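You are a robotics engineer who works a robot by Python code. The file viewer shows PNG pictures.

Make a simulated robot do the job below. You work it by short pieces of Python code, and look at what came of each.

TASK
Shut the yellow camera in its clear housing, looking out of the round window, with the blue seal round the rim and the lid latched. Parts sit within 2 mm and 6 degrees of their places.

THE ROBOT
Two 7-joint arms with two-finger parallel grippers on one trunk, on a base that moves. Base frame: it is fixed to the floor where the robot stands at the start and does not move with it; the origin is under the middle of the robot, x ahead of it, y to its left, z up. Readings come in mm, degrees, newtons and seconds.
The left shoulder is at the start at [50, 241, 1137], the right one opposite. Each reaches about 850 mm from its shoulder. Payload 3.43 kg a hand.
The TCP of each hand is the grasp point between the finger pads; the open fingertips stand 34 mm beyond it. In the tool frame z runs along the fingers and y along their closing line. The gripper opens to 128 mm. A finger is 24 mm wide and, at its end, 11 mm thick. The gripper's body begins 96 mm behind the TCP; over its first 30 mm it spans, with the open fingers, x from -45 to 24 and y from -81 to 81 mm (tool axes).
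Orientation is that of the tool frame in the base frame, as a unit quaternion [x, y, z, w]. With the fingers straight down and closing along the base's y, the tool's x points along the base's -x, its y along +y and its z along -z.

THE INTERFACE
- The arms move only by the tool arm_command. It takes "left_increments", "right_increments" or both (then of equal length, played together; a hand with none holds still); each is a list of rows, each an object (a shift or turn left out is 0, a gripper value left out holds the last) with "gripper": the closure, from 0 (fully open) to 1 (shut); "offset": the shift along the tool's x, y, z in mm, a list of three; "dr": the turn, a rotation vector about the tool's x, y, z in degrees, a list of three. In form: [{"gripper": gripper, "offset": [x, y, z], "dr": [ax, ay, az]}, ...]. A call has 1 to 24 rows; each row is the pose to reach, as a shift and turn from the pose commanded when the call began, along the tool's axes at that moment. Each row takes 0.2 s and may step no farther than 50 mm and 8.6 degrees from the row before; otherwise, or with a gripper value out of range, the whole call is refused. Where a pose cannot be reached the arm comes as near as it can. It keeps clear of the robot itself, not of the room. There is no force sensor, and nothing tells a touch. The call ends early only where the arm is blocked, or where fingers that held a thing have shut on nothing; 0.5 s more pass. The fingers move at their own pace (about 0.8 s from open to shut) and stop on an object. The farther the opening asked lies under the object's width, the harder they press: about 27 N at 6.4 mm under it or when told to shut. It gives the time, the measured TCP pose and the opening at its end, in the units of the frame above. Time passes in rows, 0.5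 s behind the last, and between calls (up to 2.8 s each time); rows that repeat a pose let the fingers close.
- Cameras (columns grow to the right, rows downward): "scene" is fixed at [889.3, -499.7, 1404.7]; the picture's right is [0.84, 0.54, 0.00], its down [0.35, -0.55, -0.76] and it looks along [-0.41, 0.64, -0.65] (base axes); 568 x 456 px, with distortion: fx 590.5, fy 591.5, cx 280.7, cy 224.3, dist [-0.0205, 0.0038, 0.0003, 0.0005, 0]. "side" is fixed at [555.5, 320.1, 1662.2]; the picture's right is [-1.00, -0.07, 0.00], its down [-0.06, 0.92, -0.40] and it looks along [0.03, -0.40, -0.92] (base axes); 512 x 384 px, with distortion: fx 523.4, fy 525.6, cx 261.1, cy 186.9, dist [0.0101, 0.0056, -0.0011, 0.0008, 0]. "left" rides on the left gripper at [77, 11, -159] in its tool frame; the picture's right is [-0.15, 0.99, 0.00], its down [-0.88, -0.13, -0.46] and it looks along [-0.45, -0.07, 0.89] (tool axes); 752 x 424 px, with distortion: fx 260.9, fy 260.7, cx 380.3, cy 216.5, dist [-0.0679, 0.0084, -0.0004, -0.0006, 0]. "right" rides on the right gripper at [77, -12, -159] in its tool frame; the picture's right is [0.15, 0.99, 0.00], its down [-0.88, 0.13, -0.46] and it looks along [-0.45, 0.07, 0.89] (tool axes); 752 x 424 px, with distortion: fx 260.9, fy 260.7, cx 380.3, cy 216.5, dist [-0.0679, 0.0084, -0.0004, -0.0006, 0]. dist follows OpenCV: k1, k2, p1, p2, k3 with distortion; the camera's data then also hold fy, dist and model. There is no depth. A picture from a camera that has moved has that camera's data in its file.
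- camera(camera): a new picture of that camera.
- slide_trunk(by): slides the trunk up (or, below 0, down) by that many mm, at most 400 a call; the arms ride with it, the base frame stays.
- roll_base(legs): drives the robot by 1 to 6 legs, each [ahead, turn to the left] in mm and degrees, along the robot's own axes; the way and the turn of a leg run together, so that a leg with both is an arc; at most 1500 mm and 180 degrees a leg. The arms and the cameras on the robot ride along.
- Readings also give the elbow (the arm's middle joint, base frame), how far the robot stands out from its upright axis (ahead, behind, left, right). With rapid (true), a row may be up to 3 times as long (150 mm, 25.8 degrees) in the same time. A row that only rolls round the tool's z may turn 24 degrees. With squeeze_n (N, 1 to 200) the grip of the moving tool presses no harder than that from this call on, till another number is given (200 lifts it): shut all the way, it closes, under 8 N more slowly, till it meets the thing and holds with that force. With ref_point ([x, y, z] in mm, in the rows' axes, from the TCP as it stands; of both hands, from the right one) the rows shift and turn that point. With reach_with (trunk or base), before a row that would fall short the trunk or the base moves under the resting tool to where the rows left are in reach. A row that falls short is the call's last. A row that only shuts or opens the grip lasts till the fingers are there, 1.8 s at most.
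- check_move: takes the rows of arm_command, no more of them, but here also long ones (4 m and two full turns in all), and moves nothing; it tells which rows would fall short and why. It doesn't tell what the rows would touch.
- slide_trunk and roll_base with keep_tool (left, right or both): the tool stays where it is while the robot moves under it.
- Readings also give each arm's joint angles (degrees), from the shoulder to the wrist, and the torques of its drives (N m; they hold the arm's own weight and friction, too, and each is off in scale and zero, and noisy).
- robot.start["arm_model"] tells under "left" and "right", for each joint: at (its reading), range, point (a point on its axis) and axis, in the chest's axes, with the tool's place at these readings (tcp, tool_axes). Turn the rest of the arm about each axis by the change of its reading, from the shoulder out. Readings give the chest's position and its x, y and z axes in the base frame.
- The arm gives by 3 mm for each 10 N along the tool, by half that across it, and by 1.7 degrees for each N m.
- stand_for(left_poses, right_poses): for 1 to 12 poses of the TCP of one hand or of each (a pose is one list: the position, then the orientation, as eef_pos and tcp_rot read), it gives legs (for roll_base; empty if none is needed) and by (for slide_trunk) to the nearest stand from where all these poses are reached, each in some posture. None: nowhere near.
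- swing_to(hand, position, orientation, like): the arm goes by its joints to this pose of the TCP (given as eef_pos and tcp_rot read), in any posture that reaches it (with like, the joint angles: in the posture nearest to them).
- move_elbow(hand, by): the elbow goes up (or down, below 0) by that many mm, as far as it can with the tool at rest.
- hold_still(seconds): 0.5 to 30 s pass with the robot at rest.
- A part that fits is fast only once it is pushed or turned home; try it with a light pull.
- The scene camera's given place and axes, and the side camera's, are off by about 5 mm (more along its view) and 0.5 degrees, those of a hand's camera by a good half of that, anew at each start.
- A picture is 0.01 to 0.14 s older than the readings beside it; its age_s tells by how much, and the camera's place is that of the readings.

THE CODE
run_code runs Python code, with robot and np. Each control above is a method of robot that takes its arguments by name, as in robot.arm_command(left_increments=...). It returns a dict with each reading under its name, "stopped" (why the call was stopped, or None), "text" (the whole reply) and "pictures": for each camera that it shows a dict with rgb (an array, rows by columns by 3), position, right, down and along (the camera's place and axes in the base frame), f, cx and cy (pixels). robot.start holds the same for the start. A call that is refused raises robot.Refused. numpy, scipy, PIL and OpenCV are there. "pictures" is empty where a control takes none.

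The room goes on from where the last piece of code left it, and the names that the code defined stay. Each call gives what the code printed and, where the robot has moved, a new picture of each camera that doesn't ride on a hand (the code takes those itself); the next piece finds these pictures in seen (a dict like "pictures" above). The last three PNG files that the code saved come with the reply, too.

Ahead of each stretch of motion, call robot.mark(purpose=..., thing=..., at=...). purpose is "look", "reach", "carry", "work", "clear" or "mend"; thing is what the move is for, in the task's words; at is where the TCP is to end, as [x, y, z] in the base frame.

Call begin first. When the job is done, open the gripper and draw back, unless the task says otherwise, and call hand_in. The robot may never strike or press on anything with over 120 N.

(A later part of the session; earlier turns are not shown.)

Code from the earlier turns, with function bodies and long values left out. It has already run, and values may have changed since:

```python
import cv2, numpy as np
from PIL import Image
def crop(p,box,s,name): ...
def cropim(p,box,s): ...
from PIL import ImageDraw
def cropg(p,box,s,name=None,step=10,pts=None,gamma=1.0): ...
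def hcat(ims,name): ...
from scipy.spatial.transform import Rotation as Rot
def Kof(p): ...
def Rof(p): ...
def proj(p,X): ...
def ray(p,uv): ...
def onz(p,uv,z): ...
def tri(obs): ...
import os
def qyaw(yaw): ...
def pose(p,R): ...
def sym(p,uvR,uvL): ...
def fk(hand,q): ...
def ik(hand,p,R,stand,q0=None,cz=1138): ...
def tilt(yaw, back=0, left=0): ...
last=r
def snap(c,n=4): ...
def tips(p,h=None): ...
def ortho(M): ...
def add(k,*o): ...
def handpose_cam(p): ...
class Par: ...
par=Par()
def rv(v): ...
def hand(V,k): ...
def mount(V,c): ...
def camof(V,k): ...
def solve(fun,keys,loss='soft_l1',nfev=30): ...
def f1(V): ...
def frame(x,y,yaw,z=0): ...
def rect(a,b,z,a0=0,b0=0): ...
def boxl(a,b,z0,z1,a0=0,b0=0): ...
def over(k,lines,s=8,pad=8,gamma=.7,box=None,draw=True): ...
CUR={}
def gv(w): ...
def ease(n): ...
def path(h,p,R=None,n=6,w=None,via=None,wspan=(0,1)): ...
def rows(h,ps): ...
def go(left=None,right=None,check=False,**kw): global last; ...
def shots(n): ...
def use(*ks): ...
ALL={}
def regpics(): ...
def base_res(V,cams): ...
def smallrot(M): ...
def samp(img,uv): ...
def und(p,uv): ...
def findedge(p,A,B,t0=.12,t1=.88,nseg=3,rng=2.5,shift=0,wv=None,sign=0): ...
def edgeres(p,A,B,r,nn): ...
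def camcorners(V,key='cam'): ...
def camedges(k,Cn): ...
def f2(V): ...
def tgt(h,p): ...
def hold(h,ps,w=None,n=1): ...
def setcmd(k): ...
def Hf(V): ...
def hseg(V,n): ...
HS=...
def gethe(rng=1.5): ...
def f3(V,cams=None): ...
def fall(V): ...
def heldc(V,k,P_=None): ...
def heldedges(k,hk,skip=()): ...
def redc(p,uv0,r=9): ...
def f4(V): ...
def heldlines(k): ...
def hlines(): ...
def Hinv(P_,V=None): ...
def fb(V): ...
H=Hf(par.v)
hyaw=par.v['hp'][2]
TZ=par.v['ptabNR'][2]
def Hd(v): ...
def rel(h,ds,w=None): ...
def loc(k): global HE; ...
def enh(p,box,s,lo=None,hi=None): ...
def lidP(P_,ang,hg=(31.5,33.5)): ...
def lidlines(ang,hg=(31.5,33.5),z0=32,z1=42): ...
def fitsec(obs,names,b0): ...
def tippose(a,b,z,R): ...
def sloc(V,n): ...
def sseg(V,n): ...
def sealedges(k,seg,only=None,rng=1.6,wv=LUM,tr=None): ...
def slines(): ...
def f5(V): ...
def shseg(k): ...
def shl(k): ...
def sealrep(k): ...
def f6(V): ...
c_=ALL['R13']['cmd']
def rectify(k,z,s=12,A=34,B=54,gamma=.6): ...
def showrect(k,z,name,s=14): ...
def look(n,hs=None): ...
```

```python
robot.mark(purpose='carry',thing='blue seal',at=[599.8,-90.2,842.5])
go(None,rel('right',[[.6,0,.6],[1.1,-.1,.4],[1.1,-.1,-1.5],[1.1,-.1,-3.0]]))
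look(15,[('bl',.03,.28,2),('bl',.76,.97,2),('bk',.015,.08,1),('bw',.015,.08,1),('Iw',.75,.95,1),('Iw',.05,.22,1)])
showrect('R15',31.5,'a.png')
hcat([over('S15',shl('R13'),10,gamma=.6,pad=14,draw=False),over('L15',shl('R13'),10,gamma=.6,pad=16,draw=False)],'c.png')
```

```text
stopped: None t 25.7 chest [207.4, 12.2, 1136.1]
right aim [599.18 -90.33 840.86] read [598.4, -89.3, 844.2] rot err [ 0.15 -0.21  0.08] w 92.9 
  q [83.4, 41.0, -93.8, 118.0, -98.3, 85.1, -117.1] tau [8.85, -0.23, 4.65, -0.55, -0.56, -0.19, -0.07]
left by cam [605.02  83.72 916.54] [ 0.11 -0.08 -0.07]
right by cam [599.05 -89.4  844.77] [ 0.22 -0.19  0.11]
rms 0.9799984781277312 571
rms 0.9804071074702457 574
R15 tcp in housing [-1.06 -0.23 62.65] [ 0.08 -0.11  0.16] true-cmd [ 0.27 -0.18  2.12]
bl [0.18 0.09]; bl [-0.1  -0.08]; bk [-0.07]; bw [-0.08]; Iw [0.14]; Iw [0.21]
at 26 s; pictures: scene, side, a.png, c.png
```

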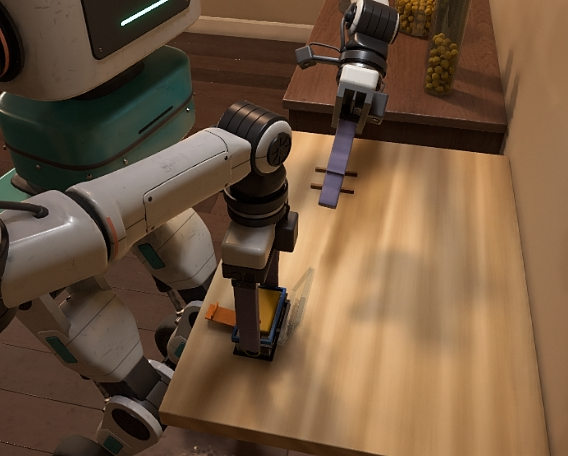

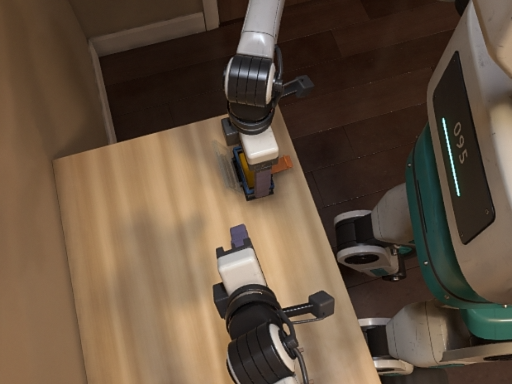

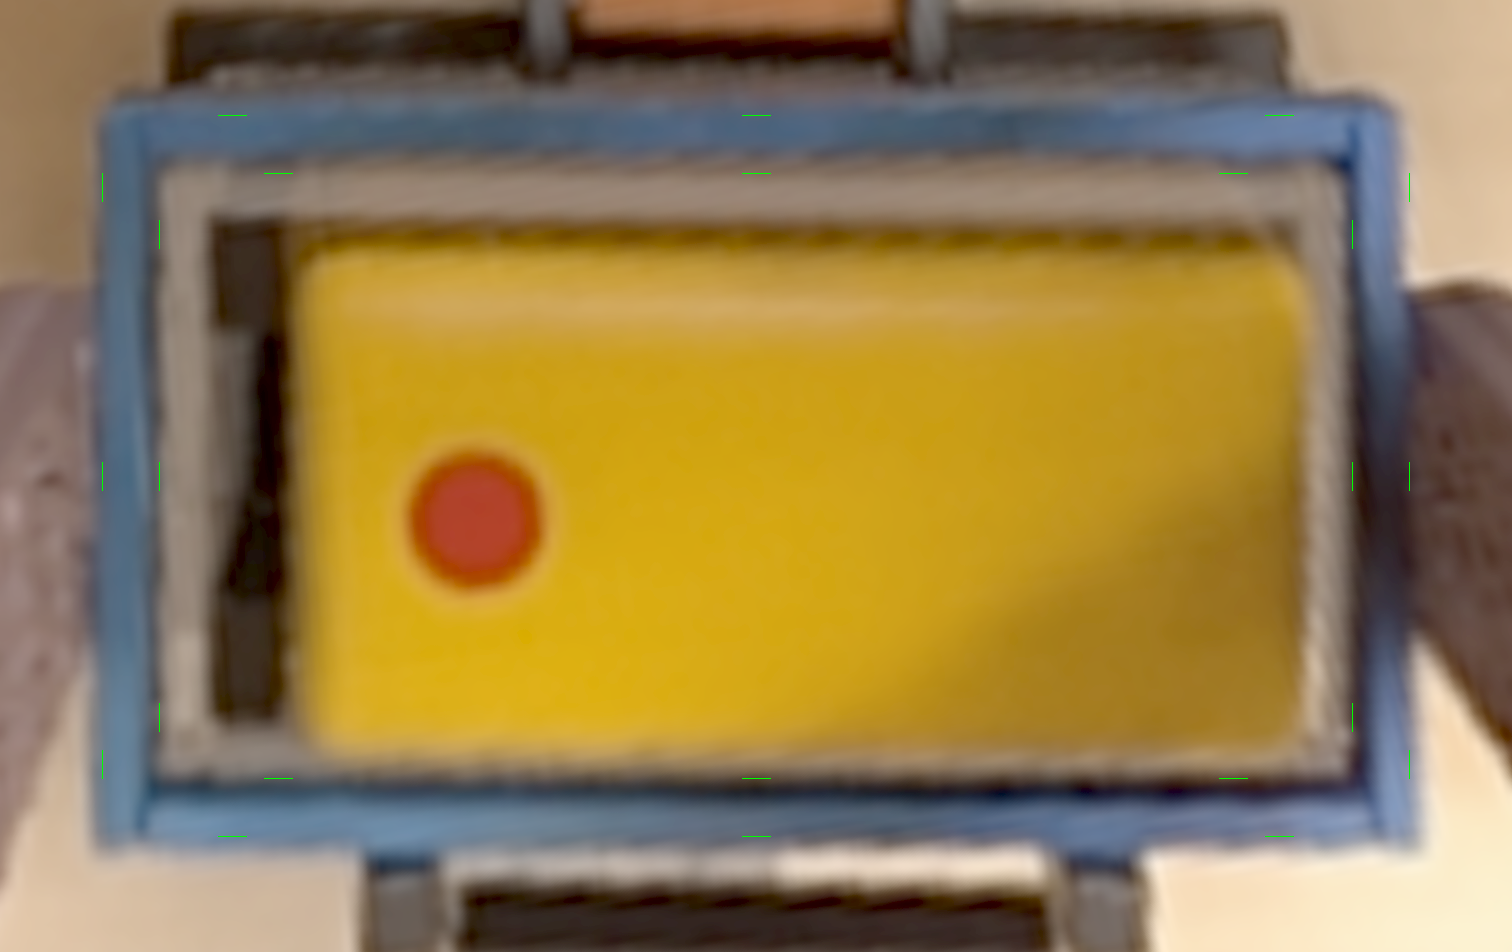

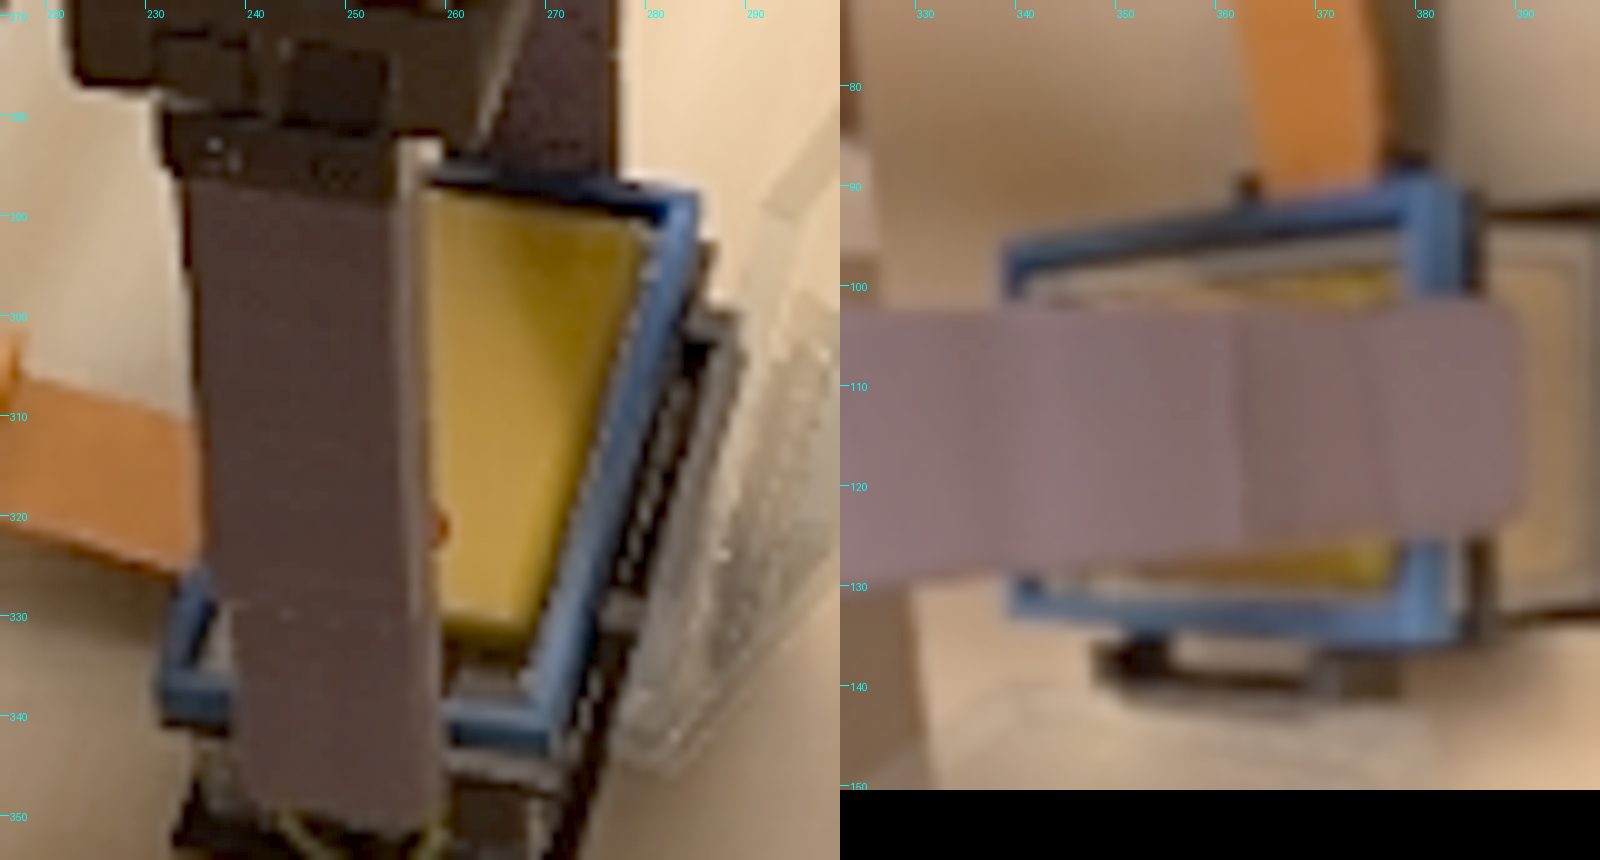

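```python
go(None,rel('right',[[.2,0,3.4],[1.05,.1,3.4],[1.05,.1,1.2],[1.05,.1,-1.0]]))
look(16,HS['R15'])
showrect('R16',31.5,'a.png')
seat=[H(rect(25.7,46.6,31.3)),H(rect(22.2,43.1,31.3))]
hcat([over('S16',seat,10,gamma=.6,pad=8,draw=False),over('S16',seat,10,gamma=.6,pad=8),over('L16',seat,10,gamma=.6,pad=12,draw=False)],'c.png')
```

```text
stopped: None t 26.6 chest [207.5, 12.0, 1136.2]
right aim [600.13 -89.87 839.86] read [601.3, -90.4, 842.8] rot err [-0.02  0.11  0.08] w 92.5 
  q [83.4, 40.8, -93.7, 117.5, -98.2, 85.2, -117.3] tau [8.15, -1.2, 4.28, -0.44, -0.76, -0.69, -0.09]
left by cam [605.12  83.52 916.73] [ 0.12 -0.08 -0.07]
right by cam [602.33 -89.82 842.1 ] [ 0.1  -0.02  0.21]
rms 0.9825464664477801 597
rms 0.9823471594217686 600
R16 tcp in housing [ 0.48 -0.42 61.29] [0.03 0.02 0.16] true-cmd [ 0.83 -0.28  1.77]
bl [0.07 0.03]; bl [-0.06 -0.01]; bk [-0.35]; bw [-0.04]; Iw [0.18]; Iw [0.2]
at 27 s; pictures: scene, side, a.png
```

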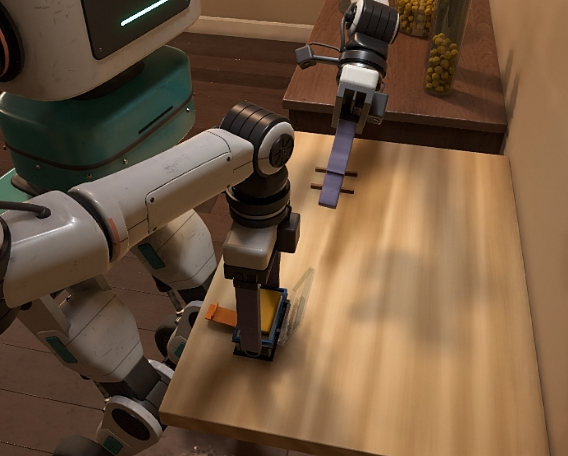

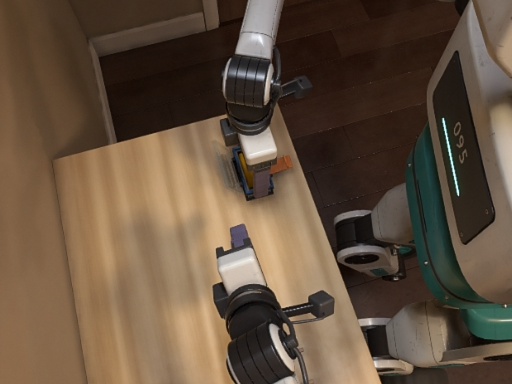

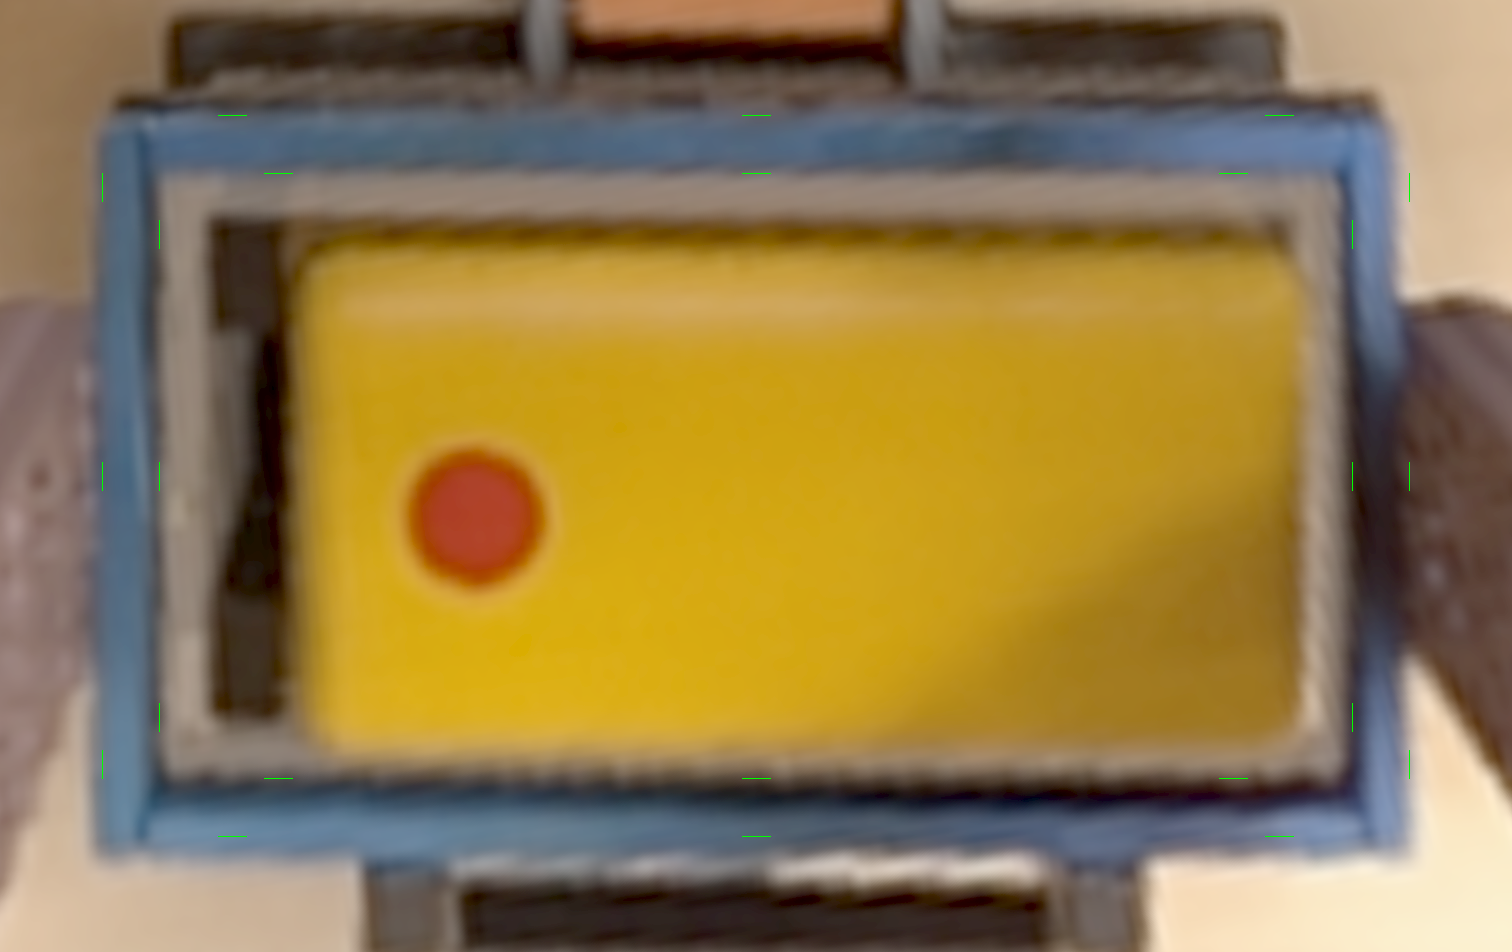

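View /workdir/runs/start0/c.png

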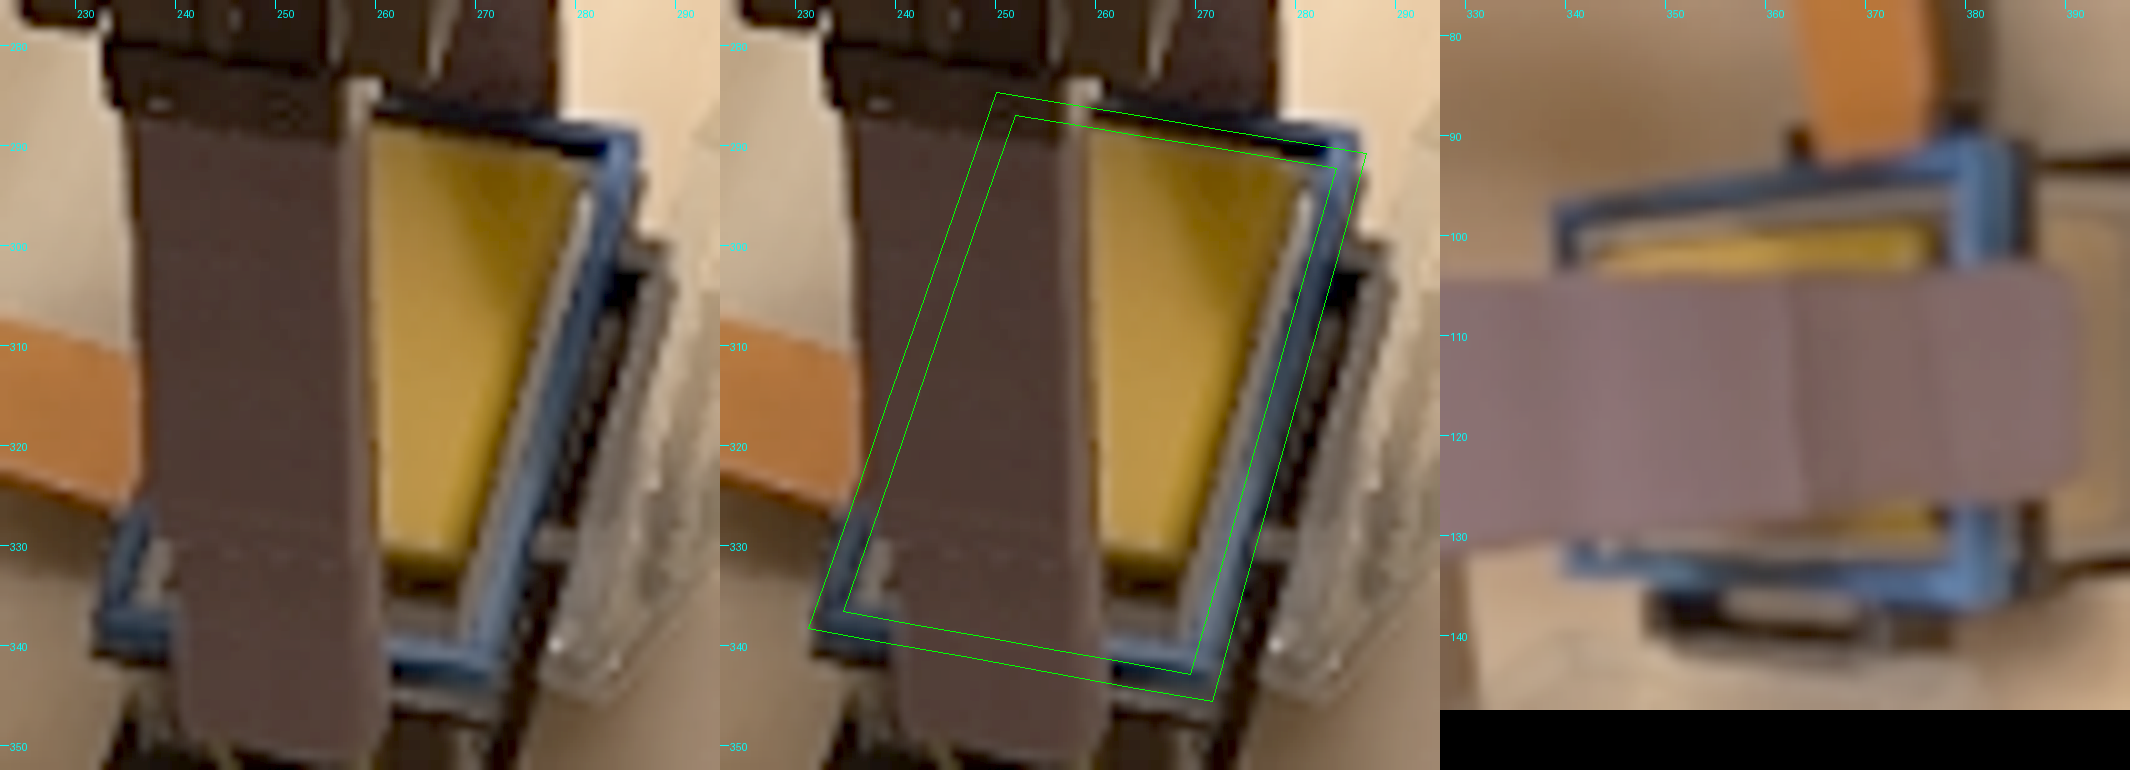

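```python
def jac(h,q):
    p,R,J,A=fk(h,q);p=p+R@[0,0,34];return np.c_[np.cross(A,(p-J)/1000),A]
def wrench(h,rd,tau0):
    Jm=jac(h,rd[h+'_joint angles']);dt=np.array(rd[h+'_joint torques'])-tau0
    W=1/np.array([.4,.45,.25,.35,.07,.07,.06]);pr=1/np.array([20,20,20,.3,.3,.1])
    w=np.linalg.lstsq(np.r_[Jm*W[:,None],np.diag(pr)],np.r_[-dt*W,np.zeros(6)],rcond=None)[0]
    Z=Rot.from_euler('z',rd['robot x, y, heading'][2]-hyaw,degrees=True);return Z.apply(w[:3]),Z.apply(w[3:])
tau0=np.array([10.9,-.5,6.05,.6,0,0,-.03])
for n in range(11,17):print(n,*wrench('right',ALL['R%d'%n]['rd'],tau0))
p=camof(par.v,'S16')
print(proj(p,H([[20,-45,32],[20,-45,36],[20,-44,32],[21,-45,32],[22,46.6,32],[22,46.6,36]])))
def grid(ims,nc,name):
    w=max(i.width for i in ims);h=max(i.height for i in ims);nr=-(-len(ims)//nc);o=Image.new('RGB',(w*nc,h*nr))
    for i,m in enumerate(ims):o.paste(m,(w*(i%nc),h*(i//nc)))
    o.save(name)
grid([cropg(ALL['S%d'%n],b_,13,gamma=.6,step=2) for b_ in[(258,329,280,351),(270,281,292,303),(226,325,248,347)] for n in(9,12,13,14,15,16)],6,'a.png')
grid([cropg(ALL['L%d'%n],(368,84,394,142),11,gamma=.6,step=5) for n in(10,12,13,14,15,16)],6,'b.png')
```

```text
11 [ 0.86  0.23 -0.34] [-0.08  0.24 -0.04]
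12 [-0.1  -0.89  7.45] [ 0.   -0.07 -0.12]
13 [-0.12 -0.28  6.22] [-0.15  0.08  0.05]
14 [-0.39 -0.7   4.02] [0.22 0.07 0.02]
15 [-2.54  0.48  7.35] [-0.05 -0.09 -0.03]
16 [-3.66 -1.55 10.51] [ 0.13  0.   -0.05]
[[267.5  343.47]
 [267.47 341.44]
 [267.68 342.83]
 [268.29 343.62]
 [284.51 290.06]
 [284.54 288.02]]
at 27 s; pictures: a.png, b.png
```

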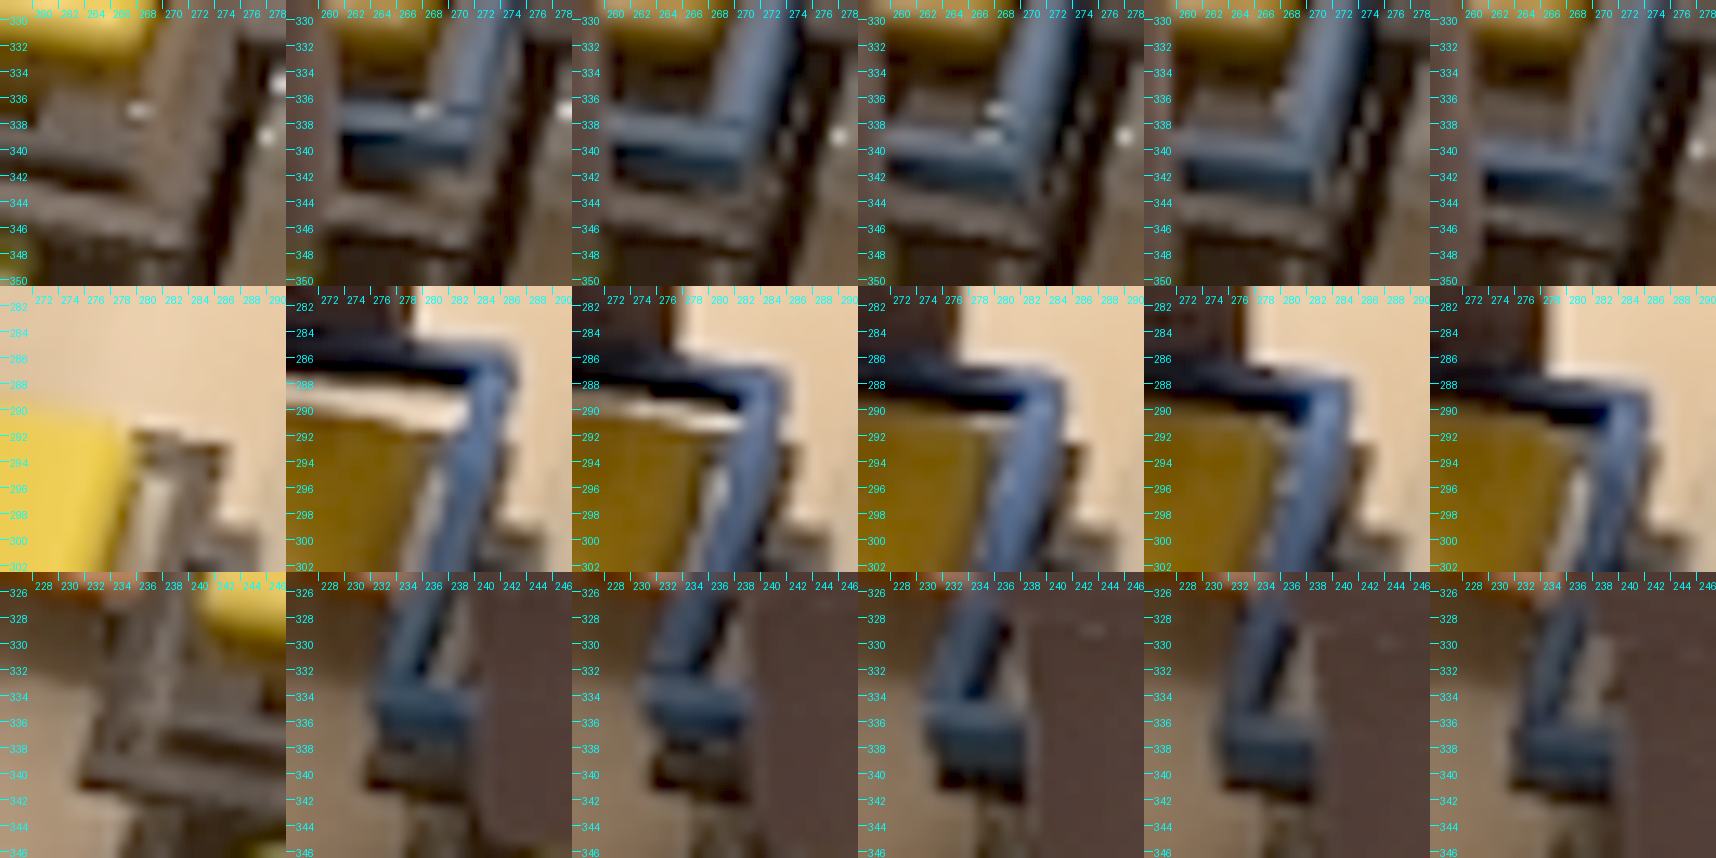

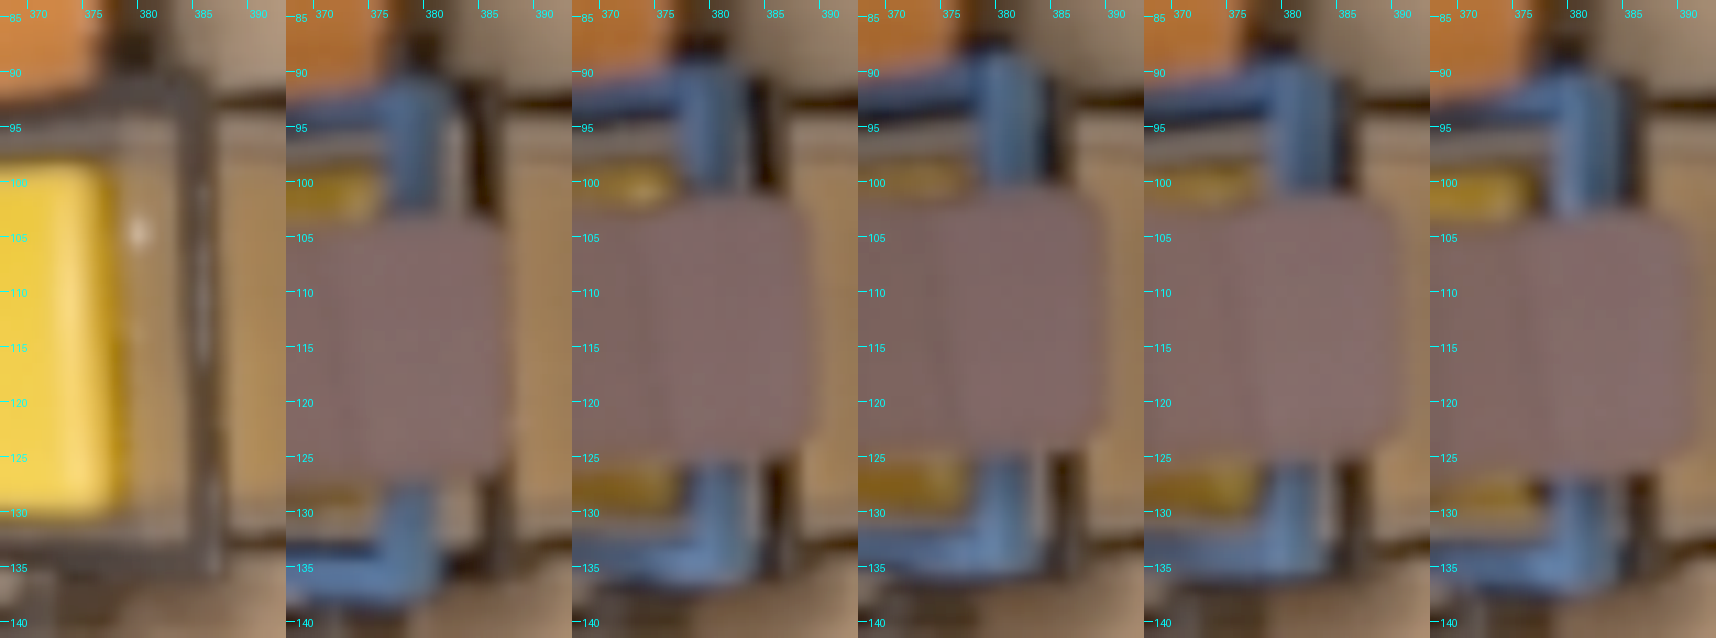

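```python
robot.mark(purpose='clear',thing='blue seal',at=[600.4,-90,843])
pr=rel('right',[[-.15,0,1.5]])
go(None,hold('right',pr,101))
look(17,HS['R15'])
print(*wrench('right',last,tau0))
showrect('R17',32,'a.png',s=11)
grid([cropg(ALL['S%d'%n],(222,276,297,365),9,gamma=.6) for n in(16,17)],2,'b.png')
grid([cropg(ALL['L%d'%n],(332,84,400,142),12,gamma=.6,step=5) for n in(16,17)],2,'c.png')
```

```text
stopped: None t 27.5 chest [207.1, 11.5, 1136.0]
right aim [599.99 -89.92 841.36] read [601.7, -89.6, 840.0] rot err [ 0.13 -0.09  0.08] w 100.6 
  q [83.2, 40.8, -93.9, 117.6, -98.5, 85.0, -117.2] tau [10.95, 0.2, 6.17, 0.76, -0.05, -0.13, -0.07]
left by cam [605.01  84.09 917.75] [ 0.1  -0.02 -0.12]
right by cam [601.76 -90.87 840.87] [ 0.05 -0.03  0.03]
rms 0.9681756309977472 623
rms 0.9698145417151168 626
R17 tcp in housing [ 0.28 -0.3  60.59] [ 0.04 -0.03  0.13] true-cmd [ 0.73 -0.19 -0.44]
bl [0.1  0.06]; bl [-0.08 -0.06]; bk [0.12]; bw [-0.24]; Iw [0.1]; Iw [0.04]
[ 0.09  0.56 -0.  ] [-0.23  0.12 -0.03]
at 28 s; pictures: scene, side, a.png, b.png, c.png
```

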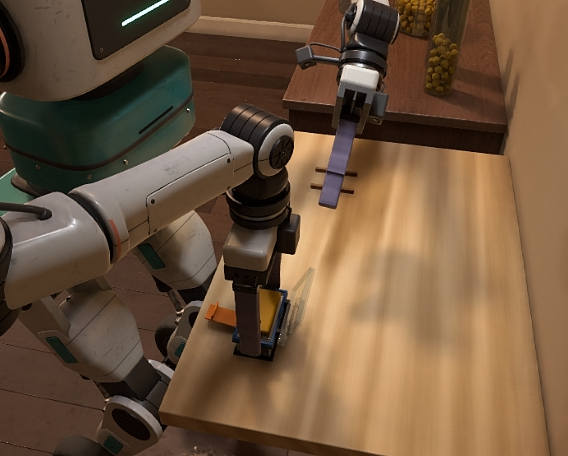

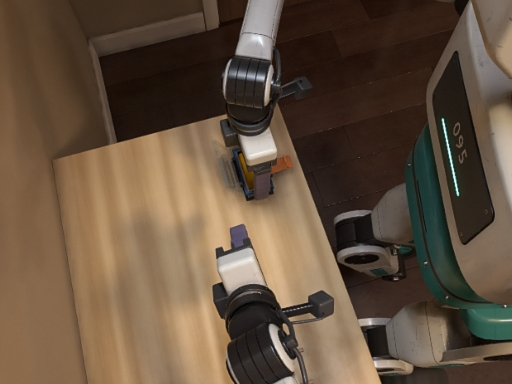

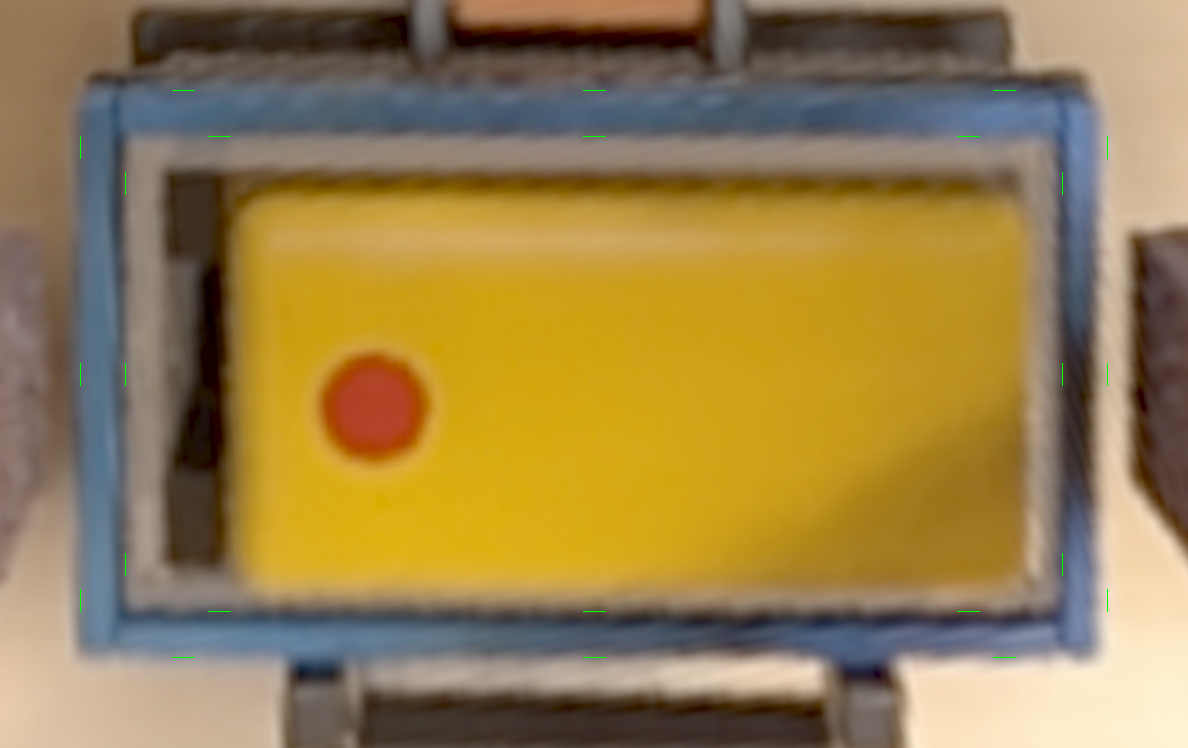

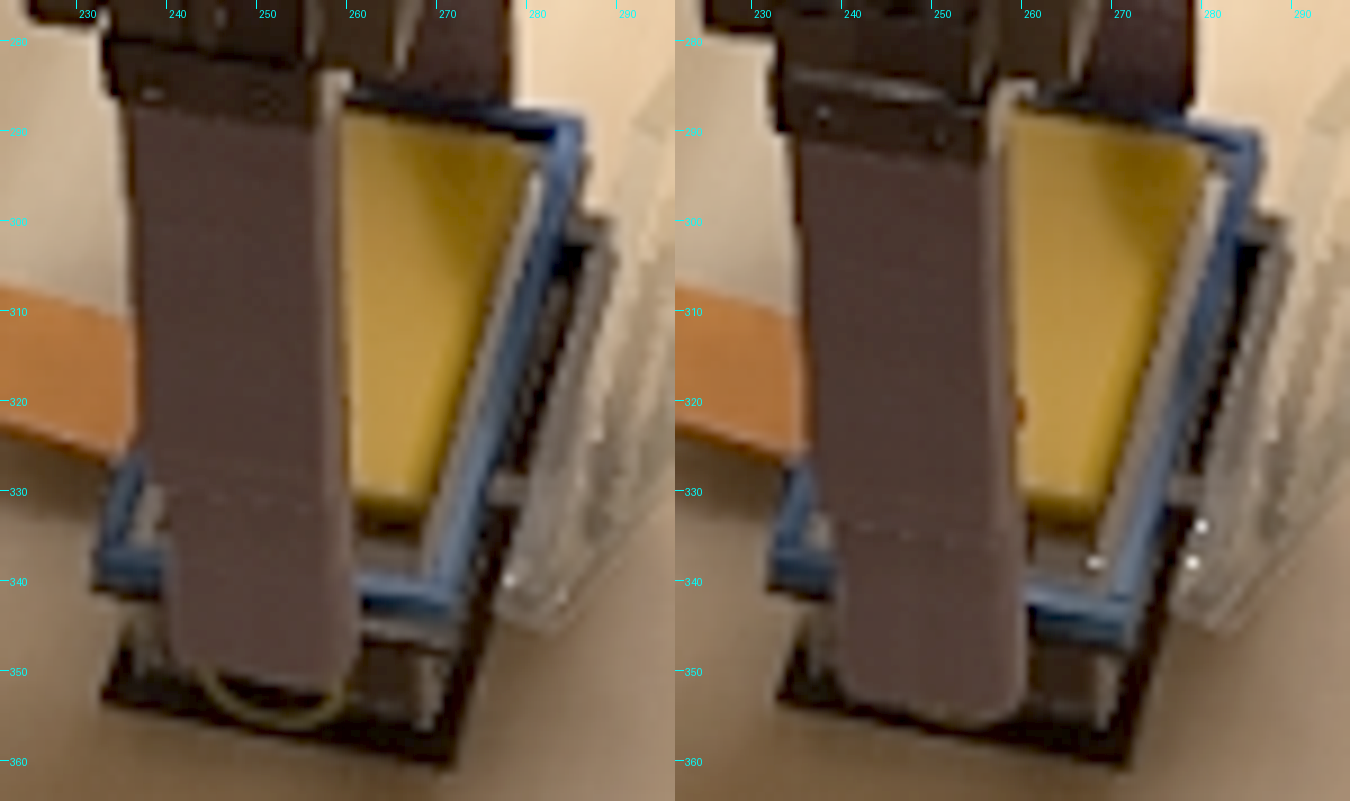

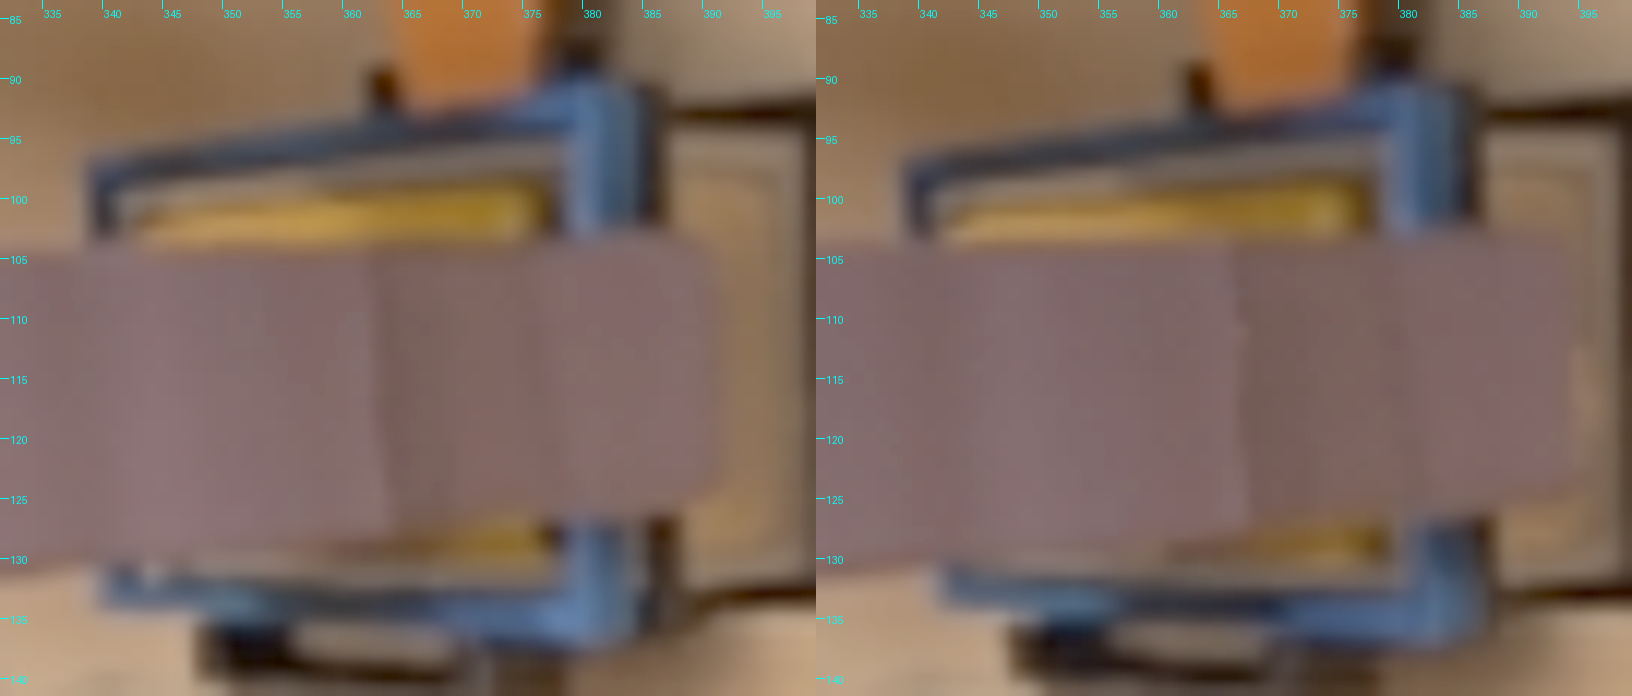

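```python
offL=hand(par.v,'L12')[0]-CUR['left'][0];print(offL)
offL=np.array([1.0,0,.3]);offR=np.array([.7,-.2,0])
RL=CUR['left'][1]
ys=-np.sign(RL.apply([0,1,0])[2]);KL=np.array([9,8*ys,31.])
def Lpose(a,b,z):return H([a,b,z])-RL.apply(KL)-offL
print('K now',Hinv(CUR['left'][0]+offL+RL.apply(KL)))
RR=tilt(hyaw,7)
KR=np.array([-11.8,0,34.])
def Rpose(a,z,R=None):return H([a,0,z])-(RR if R is None else R).apply(KR)-offR
p0=CUR['right'][0];pe=Rpose(-80,7)
pr=path('right',pe,RR,9,0,via=[p0+[0,0,50],pe+Hd([-12,0,70])],wspan=(.22,.6))
p0=CUR['left'][0]
pl=hold('left',[],None,4)+path('left',Lpose(69,22,69),RL,5,via=[Lpose(72,110,85)])
for (p,R,w),(p2,R2_,_) in zip(pr,pl):print(Hinv(p+R.apply(KR)),round(w),Hinv(p2+R2_.apply(KL)))
go(pl,pr,check=True)
```

```text
[ 0.47  0.41 -0.32]
K now [ 51.44 142.09 112.4 ]
[10.53  0.15 35.69] 101 [ 50.5  142.44 112.1 ]
[ 3.55  0.17 48.5 ] 101 [ 50.5  142.44 112.1 ]
[-12.1    0.22  58.67] 85 [ 50.5  142.44 112.1 ]
[-32.92   0.27  62.25] 46 [ 50.5  142.44 112.1 ]
[-54.44   0.34  58.2 ] 7 [ 57.05 129.3  102.74]
[-71.79   0.39  46.39] 0 [ 64.19 102.47  89.84]
[-80.46   0.42  30.  ] 0 [67.79 69.3  79.11]
[-81.71   0.43  15.53] 0 [68.43 39.46 72.03]
[-80.59   0.43   7.  ] 0 [68.06 22.35 68.7 ]
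every row is in reach
at 28 s; pictures: scene, side
```

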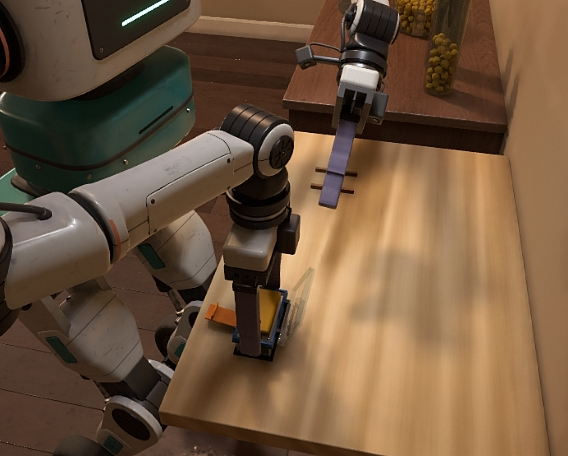

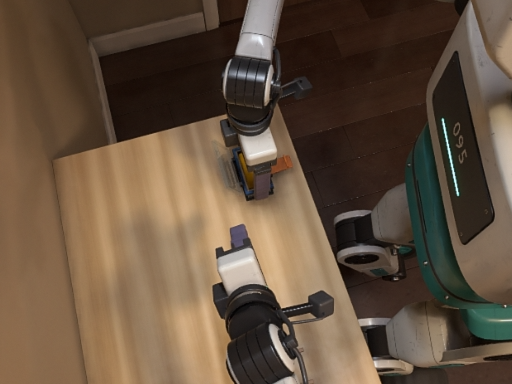

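```python
robot.mark(purpose='reach',thing='lid',at=[float(v) for v in pl[-1][0].round(0)])
go(pl,pr,squeeze_n=200)
shots(18);use('L18','R18','S18','D18')
tauR=np.array(last['right_joint torques']);tauL=np.array(last['left_joint torques'])
hcat([cropg(ALL['S18'],(170,245,335,375),6,gamma=.7),cropg(ALL['D18'],(195,120,325,225),7,gamma=.7)],'a.png')
hcat([cropg(ALL['L18'],(320,60,470,230),5,gamma=.7),cropg(ALL['R18'],(300,150,460,300),6,gamma=.7)],'b.png')
```

```text
stopped: None t 29.8 chest [206.9, 10.4, 1138.0]
left aim [661.72 -23.52 873.58] read [662.8, -24.0, 873.4] rot err [ 0.18 -0.03 -0.19] w 0.0 
  q [67.8, 29.2, -83.6, 101.3, -96.4, 40.3, -97.2] tau [7.84, -0.07, 4.99, 3.24, 0.09, -0.64, 0.09]
right aim [ 509.78 -123.02  819.64] read [509.2, -123.6, 818.5] rot err [-0.07 -0.12  0.1 ] w 0.2 
  q [78.0, 51.1, -100.4, 142.2, -117.4, 82.9, -100.8] tau [8.29, 0.21, 4.94, 1.93, 0.02, 0.07, -0.13]
left by cam [663.59 -25.27 873.  ] [ 0.18 -0.01 -0.07]
right by cam [ 510.29 -122.67  819.48] [-0.09 -0.19  0.2 ]
at 30 s; pictures: scene, side, h.png, a.png, b.png
```

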